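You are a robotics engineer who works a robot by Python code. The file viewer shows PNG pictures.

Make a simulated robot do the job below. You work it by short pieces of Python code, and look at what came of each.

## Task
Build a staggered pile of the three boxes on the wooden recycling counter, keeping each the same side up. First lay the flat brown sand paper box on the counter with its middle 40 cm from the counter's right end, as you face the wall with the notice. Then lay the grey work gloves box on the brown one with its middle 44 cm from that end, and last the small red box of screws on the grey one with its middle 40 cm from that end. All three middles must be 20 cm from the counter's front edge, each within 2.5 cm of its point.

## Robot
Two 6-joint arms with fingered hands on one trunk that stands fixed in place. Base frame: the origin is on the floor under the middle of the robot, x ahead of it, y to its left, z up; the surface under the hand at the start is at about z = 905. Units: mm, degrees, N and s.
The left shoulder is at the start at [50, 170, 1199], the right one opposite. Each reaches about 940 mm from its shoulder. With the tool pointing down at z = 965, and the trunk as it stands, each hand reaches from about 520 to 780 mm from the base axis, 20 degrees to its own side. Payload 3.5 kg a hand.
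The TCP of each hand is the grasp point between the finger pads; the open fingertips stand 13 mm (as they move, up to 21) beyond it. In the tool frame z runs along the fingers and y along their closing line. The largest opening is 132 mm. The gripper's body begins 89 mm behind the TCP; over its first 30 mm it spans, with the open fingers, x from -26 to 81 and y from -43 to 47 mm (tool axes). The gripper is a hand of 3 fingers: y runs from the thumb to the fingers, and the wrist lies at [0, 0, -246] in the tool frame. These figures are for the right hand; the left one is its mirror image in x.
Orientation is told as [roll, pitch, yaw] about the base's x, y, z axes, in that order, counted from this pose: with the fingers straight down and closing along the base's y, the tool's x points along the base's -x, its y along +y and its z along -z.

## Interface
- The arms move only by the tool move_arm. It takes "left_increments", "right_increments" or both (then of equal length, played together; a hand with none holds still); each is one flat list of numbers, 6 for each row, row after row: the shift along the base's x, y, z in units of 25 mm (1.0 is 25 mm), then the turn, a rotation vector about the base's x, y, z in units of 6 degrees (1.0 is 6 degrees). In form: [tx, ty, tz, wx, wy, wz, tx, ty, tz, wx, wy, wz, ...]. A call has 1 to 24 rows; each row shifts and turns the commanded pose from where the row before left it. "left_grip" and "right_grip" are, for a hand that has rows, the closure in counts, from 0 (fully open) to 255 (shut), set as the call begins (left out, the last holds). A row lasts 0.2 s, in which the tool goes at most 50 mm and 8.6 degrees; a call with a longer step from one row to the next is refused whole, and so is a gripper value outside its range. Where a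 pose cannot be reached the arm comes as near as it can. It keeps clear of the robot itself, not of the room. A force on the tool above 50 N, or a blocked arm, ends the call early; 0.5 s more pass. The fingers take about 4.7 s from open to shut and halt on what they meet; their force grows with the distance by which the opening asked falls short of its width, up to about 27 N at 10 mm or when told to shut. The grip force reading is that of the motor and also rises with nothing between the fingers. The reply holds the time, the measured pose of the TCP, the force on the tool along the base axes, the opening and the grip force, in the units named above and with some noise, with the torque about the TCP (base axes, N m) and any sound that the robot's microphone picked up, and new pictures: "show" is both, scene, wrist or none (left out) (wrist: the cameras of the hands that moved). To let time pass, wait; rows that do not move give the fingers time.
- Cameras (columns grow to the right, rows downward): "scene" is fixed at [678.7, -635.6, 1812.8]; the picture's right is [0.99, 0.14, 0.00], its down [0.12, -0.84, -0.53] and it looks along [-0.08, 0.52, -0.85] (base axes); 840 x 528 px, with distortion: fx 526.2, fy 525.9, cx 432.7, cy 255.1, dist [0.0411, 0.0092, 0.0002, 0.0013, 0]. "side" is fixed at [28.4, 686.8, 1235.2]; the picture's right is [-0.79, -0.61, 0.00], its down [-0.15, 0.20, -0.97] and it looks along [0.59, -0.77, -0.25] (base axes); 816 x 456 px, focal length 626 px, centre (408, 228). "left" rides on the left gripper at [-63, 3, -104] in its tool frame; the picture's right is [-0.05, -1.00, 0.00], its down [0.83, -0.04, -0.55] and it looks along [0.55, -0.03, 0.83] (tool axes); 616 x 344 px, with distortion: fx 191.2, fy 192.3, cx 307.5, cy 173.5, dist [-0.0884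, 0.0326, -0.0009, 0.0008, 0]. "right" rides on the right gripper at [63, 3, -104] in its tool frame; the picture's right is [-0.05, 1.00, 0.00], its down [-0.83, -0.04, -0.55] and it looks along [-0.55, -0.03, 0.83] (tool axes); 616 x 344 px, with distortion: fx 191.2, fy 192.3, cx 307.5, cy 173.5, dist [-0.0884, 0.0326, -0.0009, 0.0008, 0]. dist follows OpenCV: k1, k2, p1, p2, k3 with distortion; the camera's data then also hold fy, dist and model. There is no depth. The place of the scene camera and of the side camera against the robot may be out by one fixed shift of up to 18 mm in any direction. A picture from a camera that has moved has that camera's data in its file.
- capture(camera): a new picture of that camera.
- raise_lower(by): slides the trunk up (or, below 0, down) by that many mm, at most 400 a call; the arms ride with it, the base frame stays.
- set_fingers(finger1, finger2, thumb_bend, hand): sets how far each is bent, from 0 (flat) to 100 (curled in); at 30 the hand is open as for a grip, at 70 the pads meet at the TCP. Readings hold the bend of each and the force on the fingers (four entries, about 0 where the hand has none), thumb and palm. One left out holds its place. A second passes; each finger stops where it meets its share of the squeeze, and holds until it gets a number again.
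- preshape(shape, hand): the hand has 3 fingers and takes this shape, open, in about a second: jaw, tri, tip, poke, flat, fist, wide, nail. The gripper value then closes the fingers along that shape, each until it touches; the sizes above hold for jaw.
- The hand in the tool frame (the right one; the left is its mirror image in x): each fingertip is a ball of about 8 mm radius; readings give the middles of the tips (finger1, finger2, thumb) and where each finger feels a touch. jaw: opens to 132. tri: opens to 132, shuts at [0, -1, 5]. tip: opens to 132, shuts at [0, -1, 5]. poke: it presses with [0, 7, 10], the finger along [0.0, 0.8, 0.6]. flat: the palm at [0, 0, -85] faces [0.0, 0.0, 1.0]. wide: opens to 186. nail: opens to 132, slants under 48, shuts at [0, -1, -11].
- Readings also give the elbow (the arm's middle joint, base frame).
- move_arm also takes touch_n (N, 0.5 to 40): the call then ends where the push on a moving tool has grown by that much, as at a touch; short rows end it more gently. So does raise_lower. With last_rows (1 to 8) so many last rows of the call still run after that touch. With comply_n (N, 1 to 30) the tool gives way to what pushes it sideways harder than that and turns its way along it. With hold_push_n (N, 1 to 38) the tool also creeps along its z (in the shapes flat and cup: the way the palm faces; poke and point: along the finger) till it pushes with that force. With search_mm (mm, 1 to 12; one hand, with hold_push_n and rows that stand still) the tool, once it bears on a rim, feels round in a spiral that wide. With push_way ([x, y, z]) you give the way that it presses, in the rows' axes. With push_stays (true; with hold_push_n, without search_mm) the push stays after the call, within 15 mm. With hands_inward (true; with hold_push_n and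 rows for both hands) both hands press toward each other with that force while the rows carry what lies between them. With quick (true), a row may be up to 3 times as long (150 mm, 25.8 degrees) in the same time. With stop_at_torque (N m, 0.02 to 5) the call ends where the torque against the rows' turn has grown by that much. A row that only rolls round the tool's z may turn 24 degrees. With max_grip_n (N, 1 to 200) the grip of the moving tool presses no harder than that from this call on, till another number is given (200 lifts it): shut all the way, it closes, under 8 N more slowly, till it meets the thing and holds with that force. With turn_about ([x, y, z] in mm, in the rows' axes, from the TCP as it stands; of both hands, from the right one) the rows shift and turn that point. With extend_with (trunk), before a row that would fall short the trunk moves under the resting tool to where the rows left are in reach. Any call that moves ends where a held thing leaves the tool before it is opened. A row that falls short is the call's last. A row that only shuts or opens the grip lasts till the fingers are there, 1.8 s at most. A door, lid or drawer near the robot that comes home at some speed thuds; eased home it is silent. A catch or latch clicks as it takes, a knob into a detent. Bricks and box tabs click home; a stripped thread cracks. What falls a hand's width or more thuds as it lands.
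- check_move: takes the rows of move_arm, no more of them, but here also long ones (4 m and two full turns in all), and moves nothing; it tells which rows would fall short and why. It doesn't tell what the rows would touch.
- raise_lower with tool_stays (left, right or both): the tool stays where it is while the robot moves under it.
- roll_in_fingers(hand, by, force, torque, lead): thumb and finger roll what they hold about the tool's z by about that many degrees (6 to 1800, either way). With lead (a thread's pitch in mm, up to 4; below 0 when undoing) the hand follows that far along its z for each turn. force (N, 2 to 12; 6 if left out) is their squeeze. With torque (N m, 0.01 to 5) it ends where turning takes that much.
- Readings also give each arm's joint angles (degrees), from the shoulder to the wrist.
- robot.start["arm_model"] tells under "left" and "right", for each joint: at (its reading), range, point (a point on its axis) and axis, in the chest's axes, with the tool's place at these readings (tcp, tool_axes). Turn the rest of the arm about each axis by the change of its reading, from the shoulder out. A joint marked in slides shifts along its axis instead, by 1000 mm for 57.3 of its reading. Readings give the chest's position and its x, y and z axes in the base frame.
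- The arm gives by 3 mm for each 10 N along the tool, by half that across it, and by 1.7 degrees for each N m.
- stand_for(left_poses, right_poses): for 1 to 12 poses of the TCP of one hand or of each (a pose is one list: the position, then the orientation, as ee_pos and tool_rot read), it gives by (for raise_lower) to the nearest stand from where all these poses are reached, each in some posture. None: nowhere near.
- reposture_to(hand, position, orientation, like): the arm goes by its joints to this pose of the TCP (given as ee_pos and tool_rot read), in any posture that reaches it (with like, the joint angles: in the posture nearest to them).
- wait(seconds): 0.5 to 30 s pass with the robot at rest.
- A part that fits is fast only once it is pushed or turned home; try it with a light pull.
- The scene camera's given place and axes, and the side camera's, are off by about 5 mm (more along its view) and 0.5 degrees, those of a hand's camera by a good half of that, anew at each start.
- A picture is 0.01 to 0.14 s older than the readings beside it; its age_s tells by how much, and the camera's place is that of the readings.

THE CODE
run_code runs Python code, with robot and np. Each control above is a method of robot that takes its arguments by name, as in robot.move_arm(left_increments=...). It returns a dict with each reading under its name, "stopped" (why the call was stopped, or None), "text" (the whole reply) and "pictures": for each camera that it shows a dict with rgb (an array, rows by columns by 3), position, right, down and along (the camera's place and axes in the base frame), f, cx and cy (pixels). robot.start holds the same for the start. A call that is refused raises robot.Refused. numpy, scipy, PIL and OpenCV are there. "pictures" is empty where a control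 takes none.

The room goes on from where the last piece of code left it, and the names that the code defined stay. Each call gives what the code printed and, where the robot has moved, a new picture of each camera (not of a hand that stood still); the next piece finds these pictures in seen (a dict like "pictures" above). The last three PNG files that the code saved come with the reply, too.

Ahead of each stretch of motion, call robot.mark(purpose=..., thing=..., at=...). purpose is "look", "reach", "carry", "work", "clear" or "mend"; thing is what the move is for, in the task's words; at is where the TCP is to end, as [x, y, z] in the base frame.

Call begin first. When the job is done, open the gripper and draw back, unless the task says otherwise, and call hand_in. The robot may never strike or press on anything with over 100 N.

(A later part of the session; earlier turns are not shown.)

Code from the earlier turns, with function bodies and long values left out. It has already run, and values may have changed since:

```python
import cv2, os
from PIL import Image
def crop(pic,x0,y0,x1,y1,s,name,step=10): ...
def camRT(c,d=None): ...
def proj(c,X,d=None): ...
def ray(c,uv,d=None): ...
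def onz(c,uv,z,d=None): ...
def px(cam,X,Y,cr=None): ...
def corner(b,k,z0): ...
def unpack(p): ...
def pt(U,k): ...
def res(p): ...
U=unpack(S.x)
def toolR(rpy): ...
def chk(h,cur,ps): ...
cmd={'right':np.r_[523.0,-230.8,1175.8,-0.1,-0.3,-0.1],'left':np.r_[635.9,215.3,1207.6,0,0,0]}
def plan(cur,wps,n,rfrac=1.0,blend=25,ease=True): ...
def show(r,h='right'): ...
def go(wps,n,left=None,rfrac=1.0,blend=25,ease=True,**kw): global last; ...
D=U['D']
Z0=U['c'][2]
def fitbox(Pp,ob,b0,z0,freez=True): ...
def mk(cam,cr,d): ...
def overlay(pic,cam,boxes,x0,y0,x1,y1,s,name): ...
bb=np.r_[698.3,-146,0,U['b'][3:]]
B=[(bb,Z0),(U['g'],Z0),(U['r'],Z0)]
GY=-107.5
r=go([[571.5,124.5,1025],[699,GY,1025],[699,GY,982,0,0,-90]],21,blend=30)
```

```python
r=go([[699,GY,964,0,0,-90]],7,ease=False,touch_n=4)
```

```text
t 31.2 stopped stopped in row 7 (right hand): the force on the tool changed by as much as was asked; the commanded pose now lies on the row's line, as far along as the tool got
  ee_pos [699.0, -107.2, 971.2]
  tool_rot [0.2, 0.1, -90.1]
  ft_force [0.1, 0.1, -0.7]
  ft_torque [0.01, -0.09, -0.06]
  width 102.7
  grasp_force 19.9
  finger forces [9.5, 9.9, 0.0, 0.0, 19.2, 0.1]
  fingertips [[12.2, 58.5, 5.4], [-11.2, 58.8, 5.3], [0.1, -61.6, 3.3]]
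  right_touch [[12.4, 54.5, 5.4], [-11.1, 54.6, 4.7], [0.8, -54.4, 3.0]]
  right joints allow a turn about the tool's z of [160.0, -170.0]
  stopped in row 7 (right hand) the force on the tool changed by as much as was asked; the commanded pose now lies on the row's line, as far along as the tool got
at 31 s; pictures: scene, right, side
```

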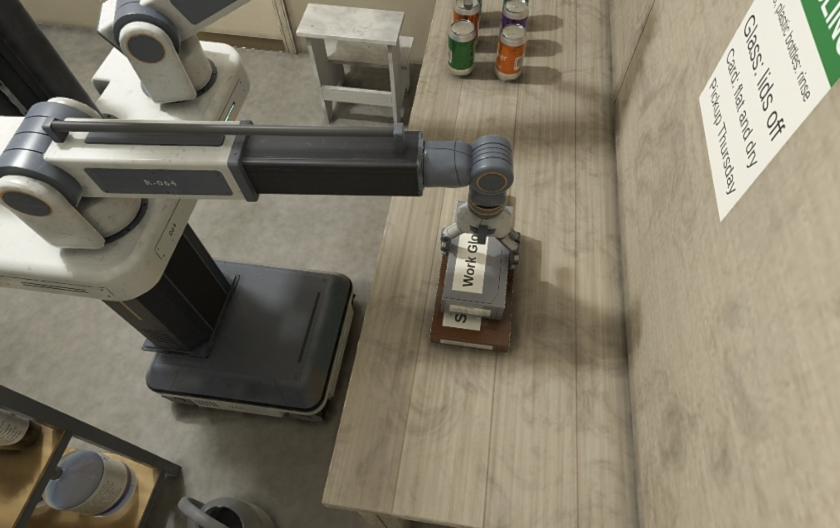

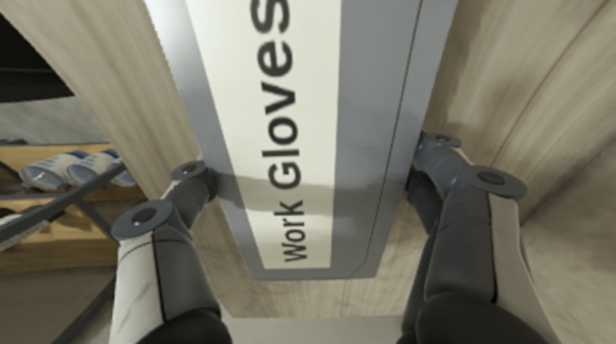

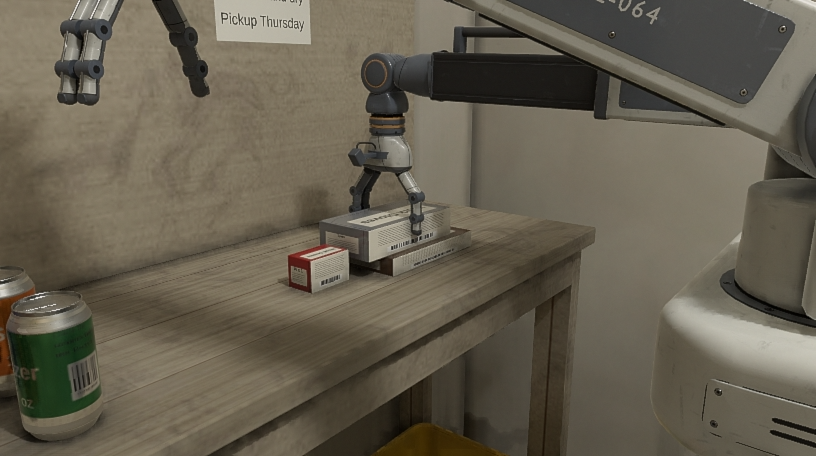

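```python
cmd['right']=np.r_[699,GY,969.0,0,0,-90]
robot.mark(purpose='clear',thing='grey work gloves box',at=[699,GY,971])
r=robot.move_arm(right_increments=[0]*6,right_grip=72); show(r)
if r['right_width']>124:
    robot.mark(purpose='reach',thing='small red box of screws',at=[698,58,940])
    r=go([[699,GY,1026],[698,57.5,1026],[698,57.5,995,0,0,-90]],13,blend=28)
    B=[(np.r_[698.3,-105.4,0,U['g'][3:]],Z0+29.2),(U['r'],Z0)]
    overlay(robot.capture(camera='scene')['pictures']['scene'],'scene',B,400,110,560,360,5,'a.png')
    overlay(robot.capture(camera='right')['pictures']['right'],'right',B,180,0,500,344,3,'b.png')
```

```text
t 32.5 stopped None
  ee_pos [699.0, -106.3, 968.5]
  tool_rot [0.0, 0.1, -90.1]
  ft_force [-0.4, -0.9, -0.3]
  ft_torque [-0.01, 0.03, -0.02]
  width 132.1
  grasp_force 0.1
  finger forces [0.0, 0.1, 0.1, 0.0, 0.0, 0.0]
  fingertips [[11.5, 74.3, 5.4], [-12.0, 75.2, 4.8], [-0.4, -76.1, 4.4]]
  left_mean force [0.09, 0.04, 0.21]
  right_mean force [-0.24, 0.08, 0.18]
  right joints allow a turn about the tool's z of [160.0, -170.0]
t 35.4 stopped None
  ee_pos [698.1, 58.9, 996.2]
  tool_rot [0.0, 0.0, -90.1]
  ft_force [-0.8, 1.3, 0.2]
  ft_torque [0.0, 0.04, 0.01]
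  width 132.1
  grasp_force 0.0
  finger forces [0.0, 0.0, 0.0, 0.0, 0.1, 0.0]
  fingertips [[11.5, 74.3, 5.4], [-12.0, 75.2, 4.8], [-0.4, -76.1, 4.4]]
  right joints allow a turn about the tool's z of [150.0, -190.0]
at 35 s; pictures: scene, right, side, a.png, b.png
```

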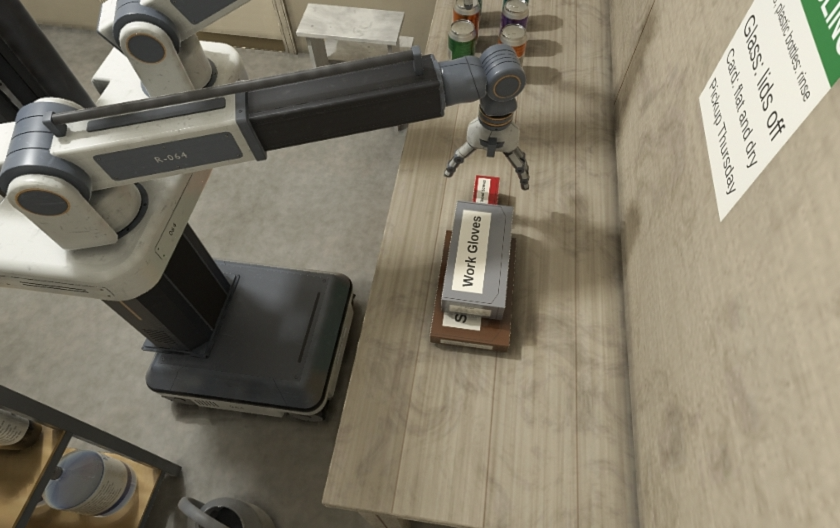

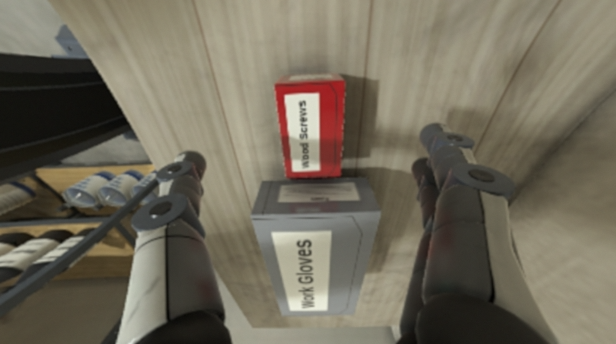

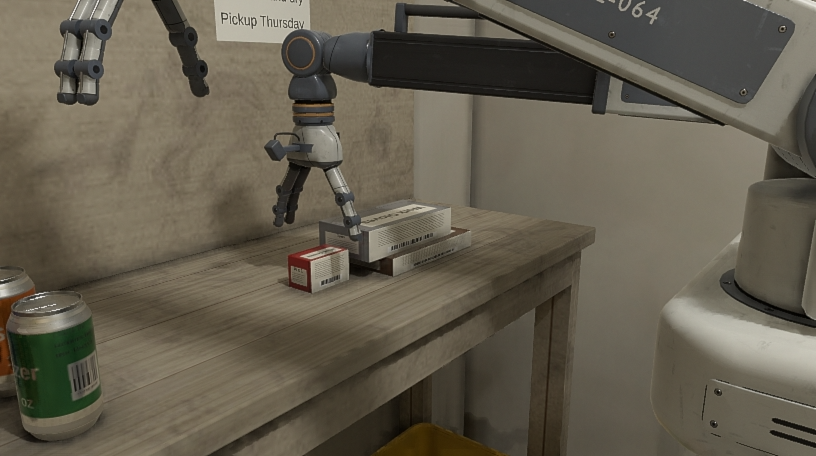

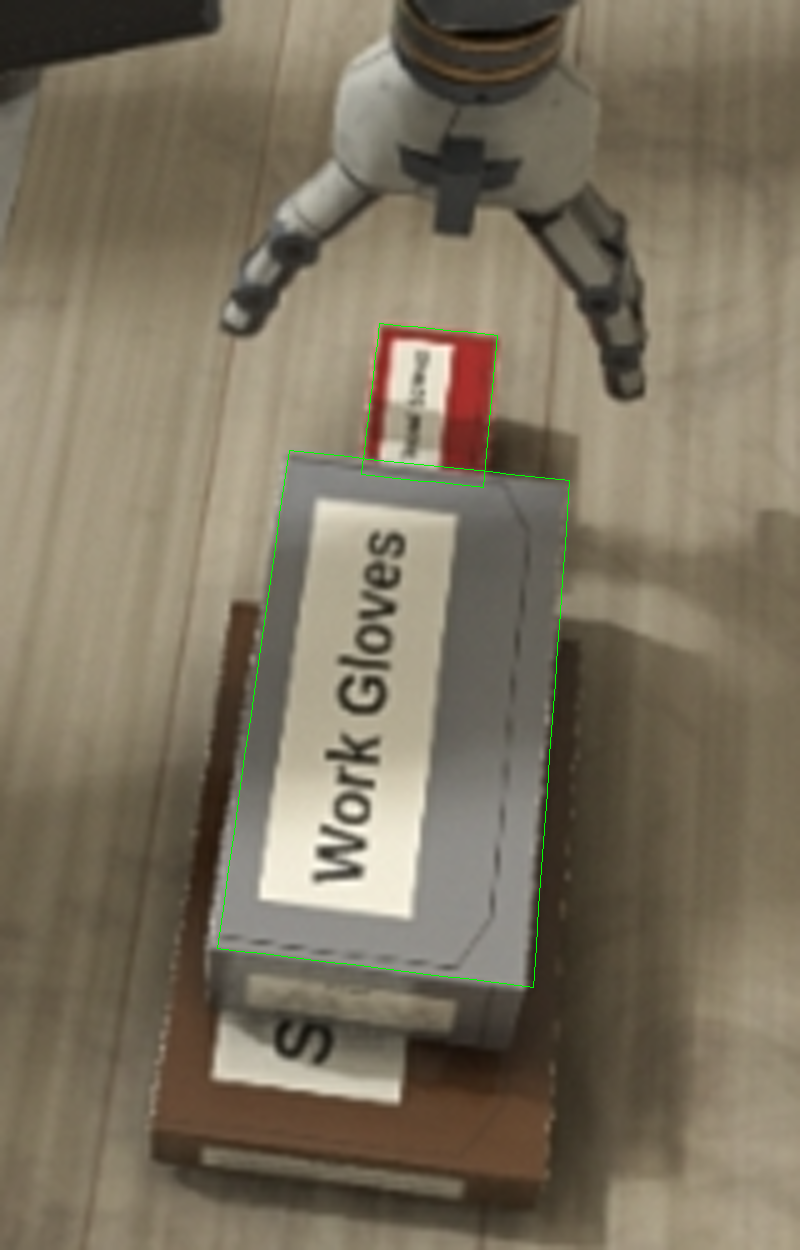

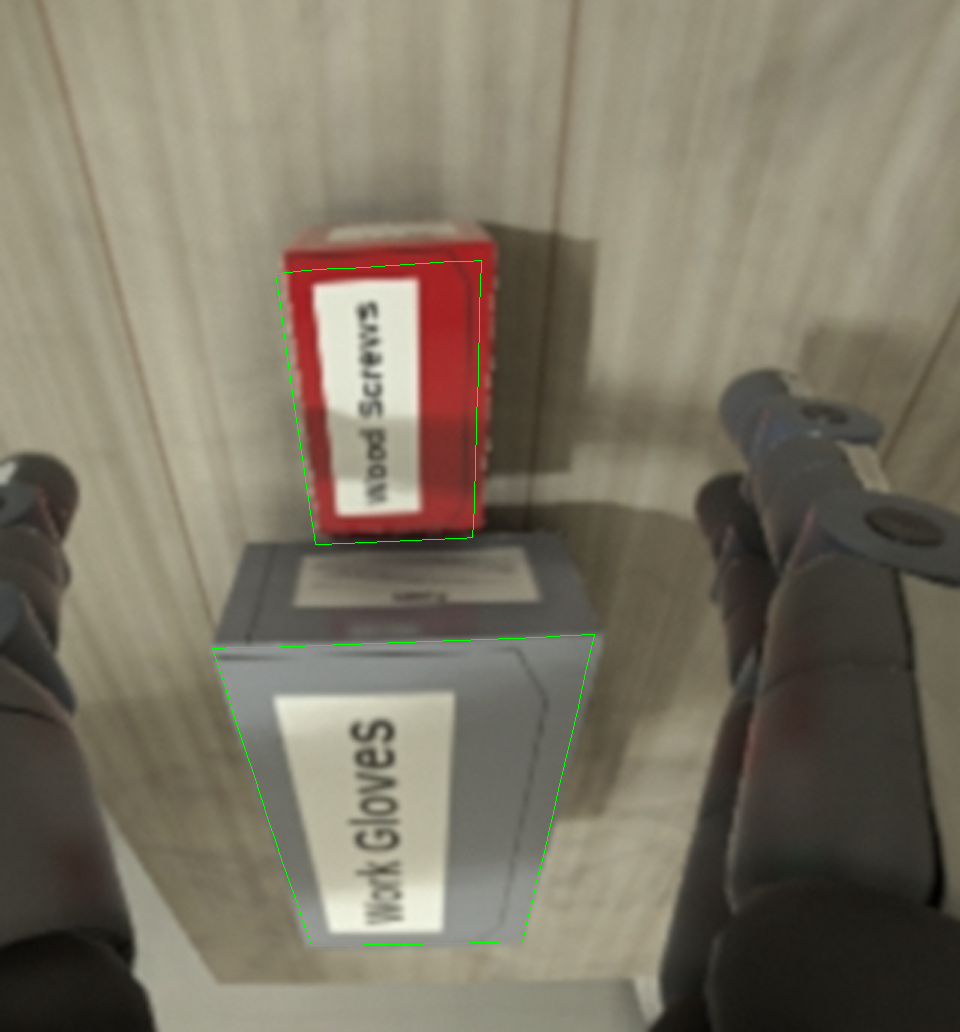

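```python
r=go([[698.3,58.5,940,0,0,-90]],9,right_grip=150)
if not r['stopped']:
    r=robot.move_arm(right_increments=[0]*6,right_grip=255,max_grip_n=18); last=r; show(r)
```

```text
t 37.5 stopped None
  ee_pos [697.4, 59.6, 941.7]
  tool_rot [0.0, 0.0, -90.1]
  ft_force [1.0, 0.5, 0.2]
  ft_torque [0.02, -0.02, -0.01]
  width 77.2
  grasp_force 0.1
  finger forces [0.0, 0.1, 0.0, 0.0, 0.0, 0.1]
  fingertips [[12.5, 45.4, 5.4], [-11.4, 45.6, 4.6], [-0.4, -47.7, 4.8]]
  right joints allow a turn about the tool's z of [150.0, -190.0]
t 39.4 stopped None
  ee_pos [697.6, 59.5, 941.5]
  tool_rot [0.1, 0.0, -90.1]
  ft_force [1.3, -0.4, 0.1]
  ft_torque [-0.04, -0.06, 0.04]
  width 44.5
  grasp_force 18.2
  finger forces [8.1, 8.7, 0.0, 0.1, 16.4, 0.1]
  fingertips [[12.2, 30.9, 5.3], [-12.1, 30.7, 4.5], [0.0, -31.3, 3.9]]
  left_mean force [0.22, 0.04, -0.05]
  right_mean force [0.37, -0.12, -0.01]
  right_touch [[11.9, 24.8, 4.9], [-12.6, 25.5, 5.5], [0.0, -24.5, 4.6]]
  right joints allow a turn about the tool's z of [150.0, -190.0]
at 39 s; pictures: scene, right, side
```

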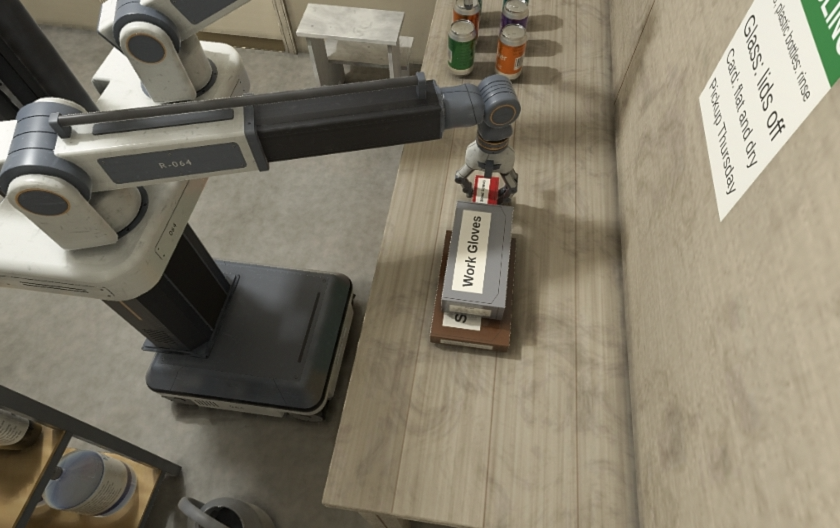

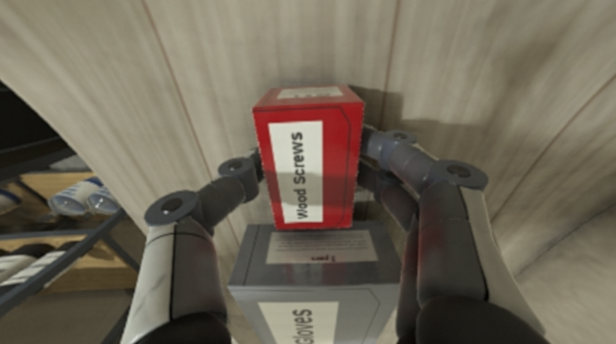

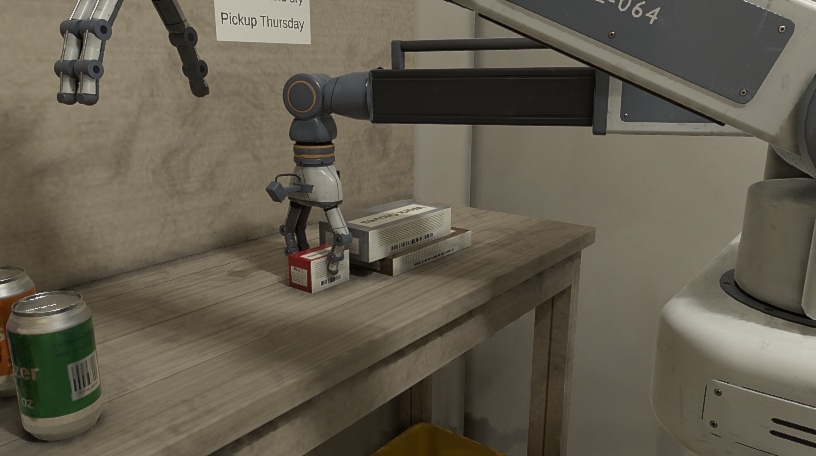

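```python
robot.mark(purpose='carry',thing='small red box of screws',at=[699,-147,1020])
r=go([[698.3,58.5,1057],[699,-147,1055],[699,-147,1030,0,0,-90]],19,blend=24)
overlay(robot.capture(camera='scene')['pictures']['scene'],'scene',[(np.r_[698.3,-145.4,0,U['r'][3:]],Z0+r['right_ee_pos'][2]-941.5),B[0]],400,150,560,360,5,'a.png')
```

```text
t 43.7 stopped None
  ee_pos [698.0, -147.4, 1031.6]
  tool_rot [0.1, 0.1, -90.1]
  ft_force [0.9, 0.2, -1.9]
  ft_torque [-0.01, 0.03, -0.01]
  width 44.5
  grasp_force 17.9
  finger forces [8.4, 8.4, 0.0, 0.0, 16.9, 0.0]
  fingertips [[12.2, 30.9, 5.3], [-12.1, 30.7, 4.5], [0.0, -31.3, 3.9]]
  right_touch [[12.1, 25.3, 5.1], [-12.0, 24.5, 4.9], [-0.3, -24.6, 3.9]]
  right joints allow a turn about the tool's z of [170.0, -170.0]
at 44 s; pictures: scene, right, side, a.png
```

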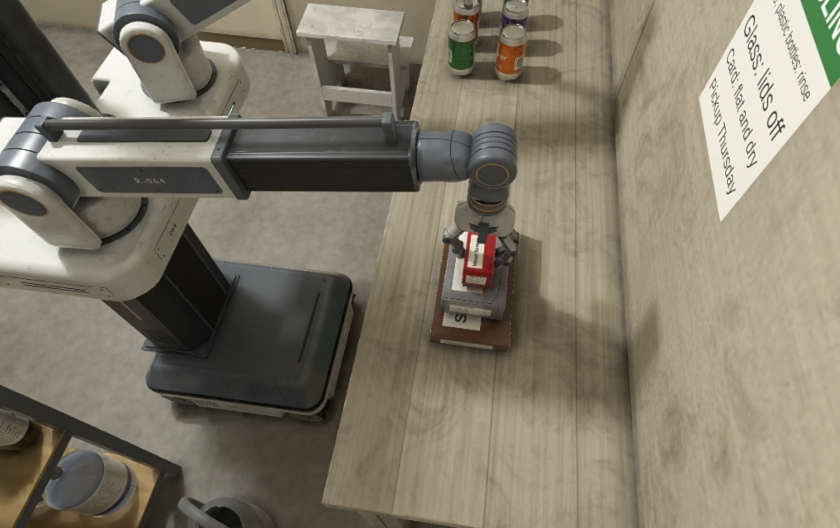

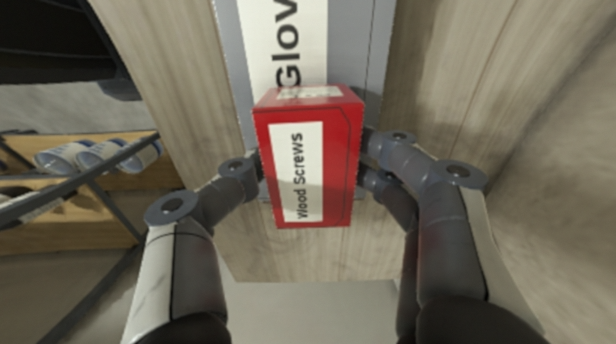

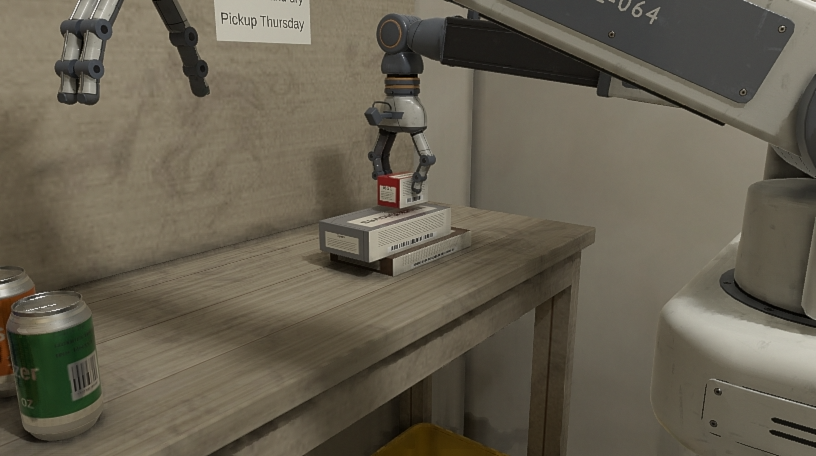

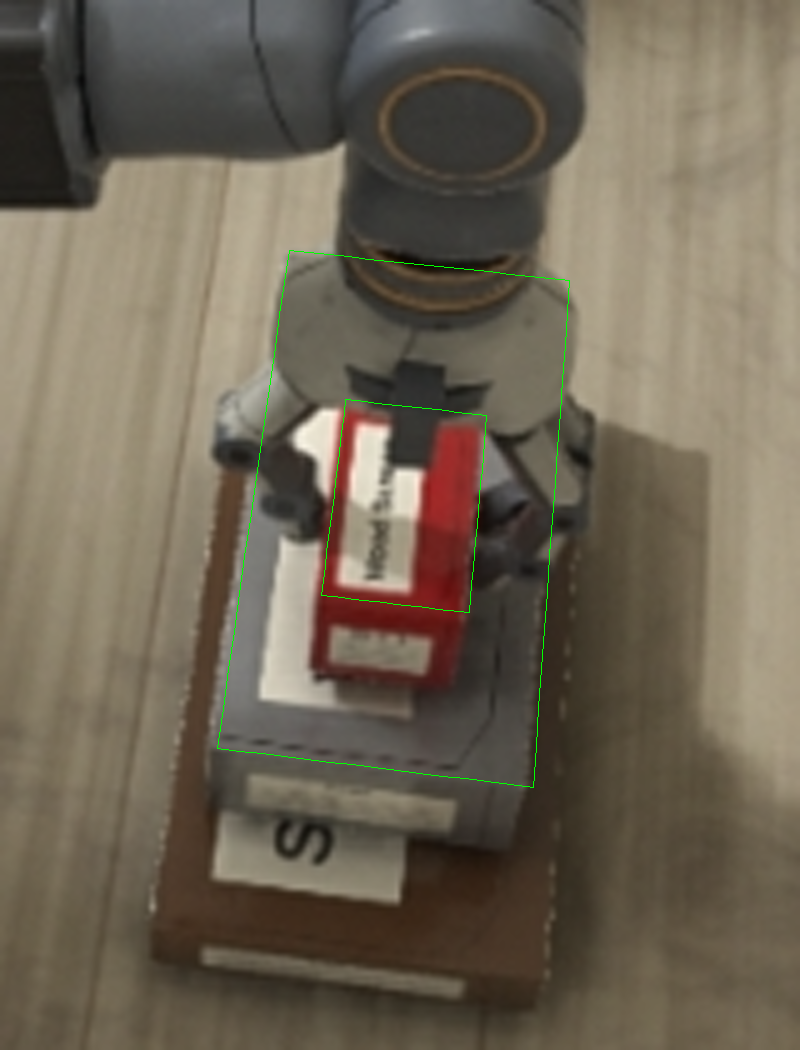

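```python
r=go([[699,-147,1012,0,0,-90]],7,ease=False,touch_n=4)
```

```text
t 45.4 stopped stopped in row 6 (right hand): the force on the tool changed by as much as was asked; the commanded pose now lies on the row's line, as far along as the tool got
  ee_pos [699.5, -144.9, 1019.7]
  tool_rot [0.1, 0.0, -90.1]
  ft_force [-0.3, 0.0, 0.4]
  ft_torque [-0.02, -0.02, -0.04]
  width 44.5
  grasp_force 18.2
  finger forces [8.4, 8.8, 0.2, 0.1, 17.6, 0.1]
  fingertips [[12.2, 30.9, 5.3], [-12.1, 30.7, 4.5], [0.0, -31.3, 3.9]]
  right_touch [[12.0, 24.8, 6.4], [-11.9, 24.9, 4.7], [0.4, -25.5, 4.2]]
  right joints allow a turn about the tool's z of [170.0, -170.0]
  stopped in row 6 (right hand) the force on the tool changed by as much as was asked; the commanded pose now lies on the row's line, as far along as the tool got
at 45 s; pictures: scene, right, side
```

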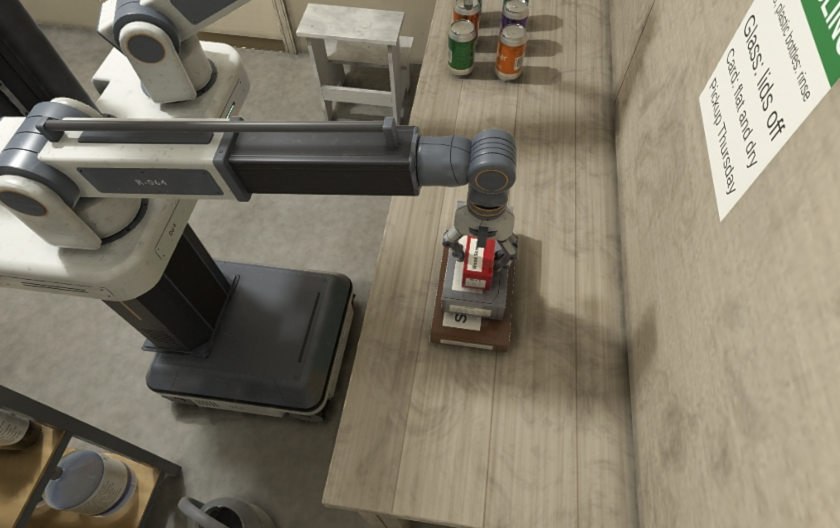

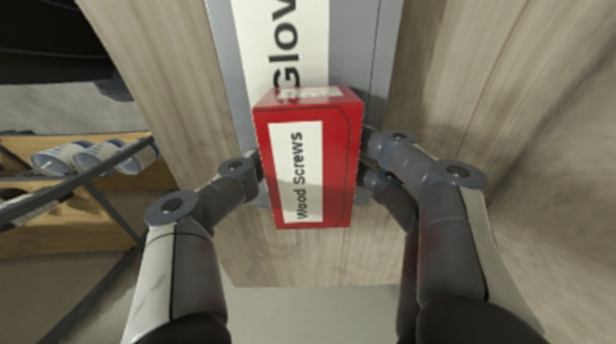

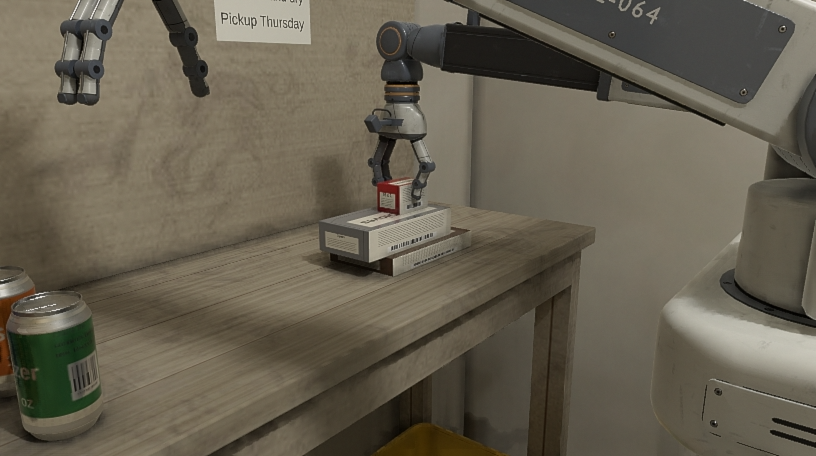

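```python
cmd['right']=np.r_[699,-147,1018.0,0,0,-90]
robot.mark(purpose='clear',thing='small red box of screws',at=[590,-147,1150])
r=robot.move_arm(right_increments=[0]*6,right_grip=155); show(r)
if r['right_width']>64:
    r=go([[699,-147,1100],[590,-147,1150,0,0,-90]],12,blend=35,right_grip=70)
    P2={c:robot.capture(camera=c)['pictures'][c] for c in('scene','side','right')}
    B=[(np.r_[698.3,-145.4,0,U['b'][3:]],Z0),(np.r_[698.3,-105.4,0,U['g'][3:]],Z0+29.2),(np.r_[698.3,-145.4,0,U['r'][3:]],Z0+78)]
    overlay(P2['scene'],'scene',B,400,180,560,360,5,'a.png')
    overlay(P2['side'],'side',B,300,160,500,290,6,'b.png')
```

```text
t 46.6 stopped None
  ee_pos [699.6, -146.2, 1019.8]
  tool_rot [0.0, 0.1, -90.1]
  ft_force [-0.1, -0.1, 0.8]
  ft_torque [0.0, -0.03, 0.0]
  width 72.6
  grasp_force 0.1
  finger forces [0.0, 0.0, 0.0, 0.0, 0.0, 0.0]
  fingertips [[12.6, 43.3, 6.4], [-11.6, 44.4, 4.3], [0.4, -44.1, 3.7]]
  left_mean force [-0.03, 0.37, 0.23]
  right_mean force [0.02, 0.06, 0.25]
  right joints allow a turn about the tool's z of [170.0, -170.0]
t 49.5 stopped None
  ee_pos [589.2, -145.9, 1151.6]
  tool_rot [0.1, 0.1, -90.1]
  ft_force [-0.5, -0.4, 0.3]
  ft_torque [-0.04, 0.01, 0.01]
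  width 132.3
  grasp_force 0.1
  finger forces [0.1, 0.0, 0.1, 0.0, 0.1, 0.1]
  fingertips [[12.4, 76.3, 6.1], [-11.8, 75.0, 5.3], [0.1, -75.9, 2.8]]
  right joints allow a turn about the tool's z of [170.0, -170.0]
at 49 s; pictures: scene, right, side, a.png, b.png
```

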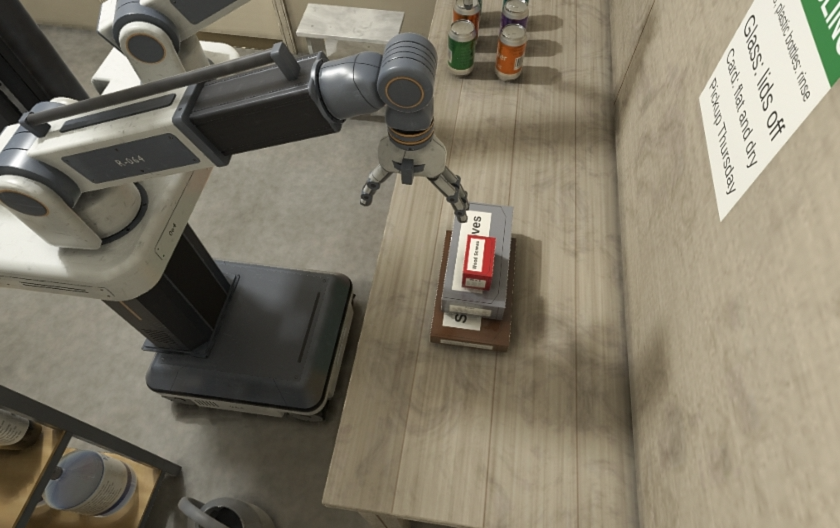

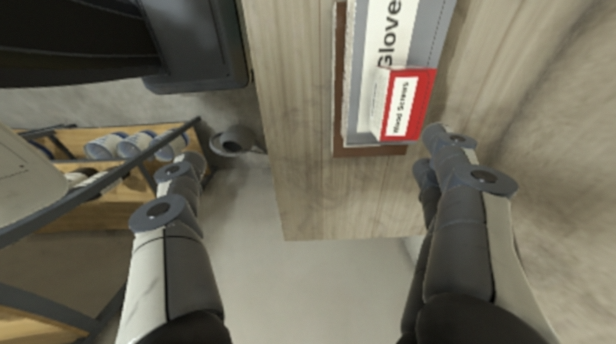

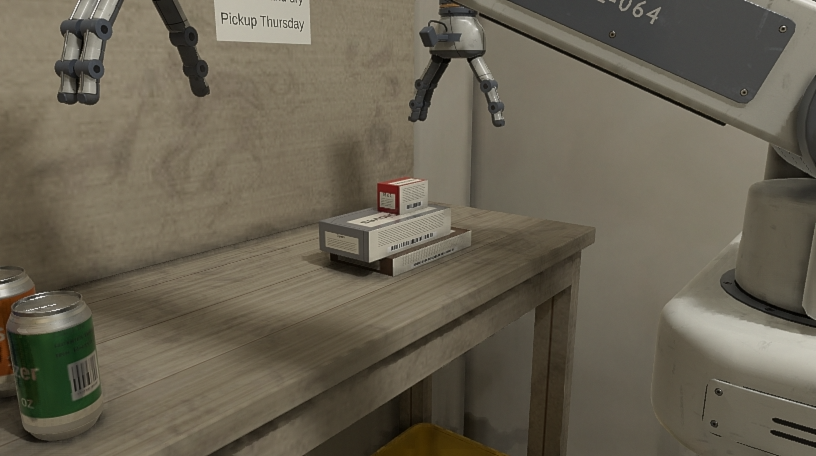

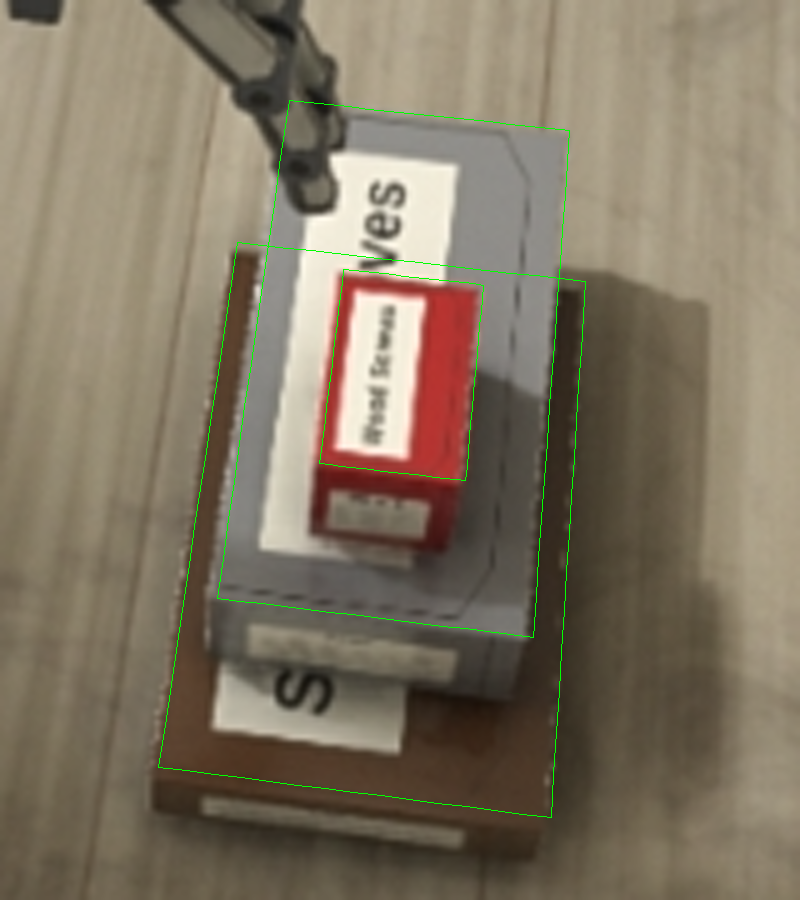

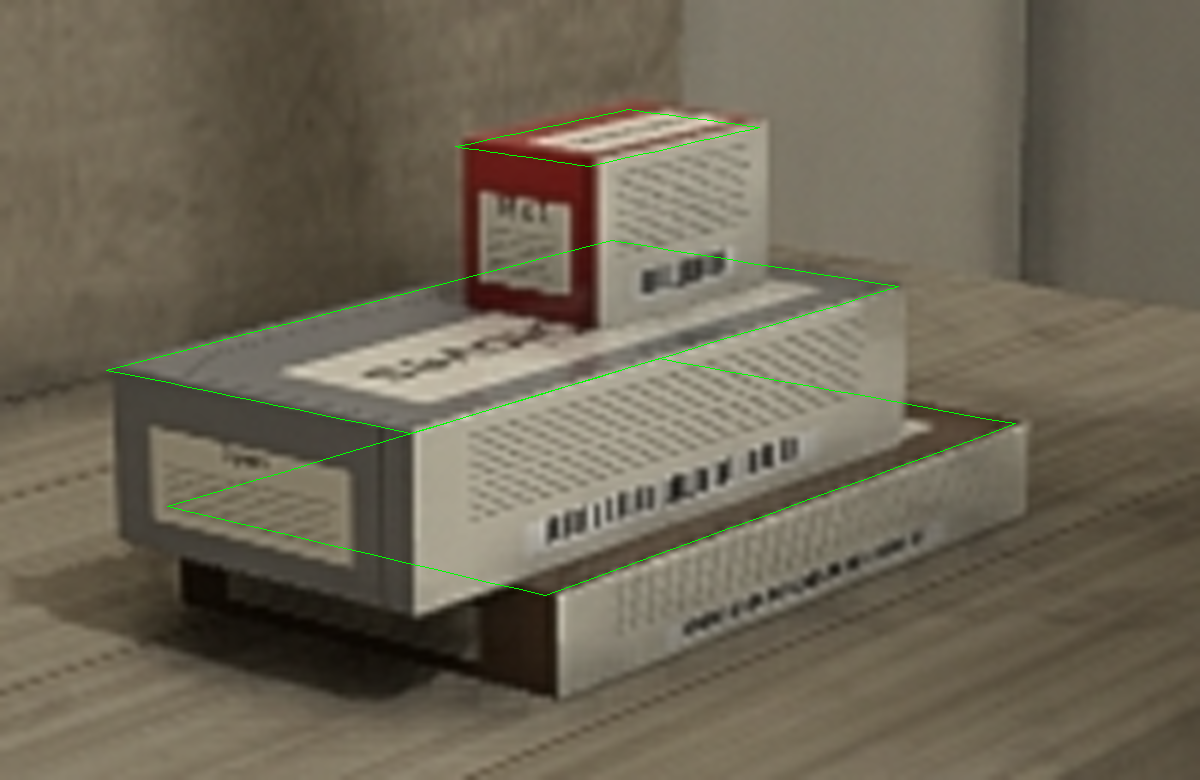

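Request:
hand_in()

```text
Handed in.
```

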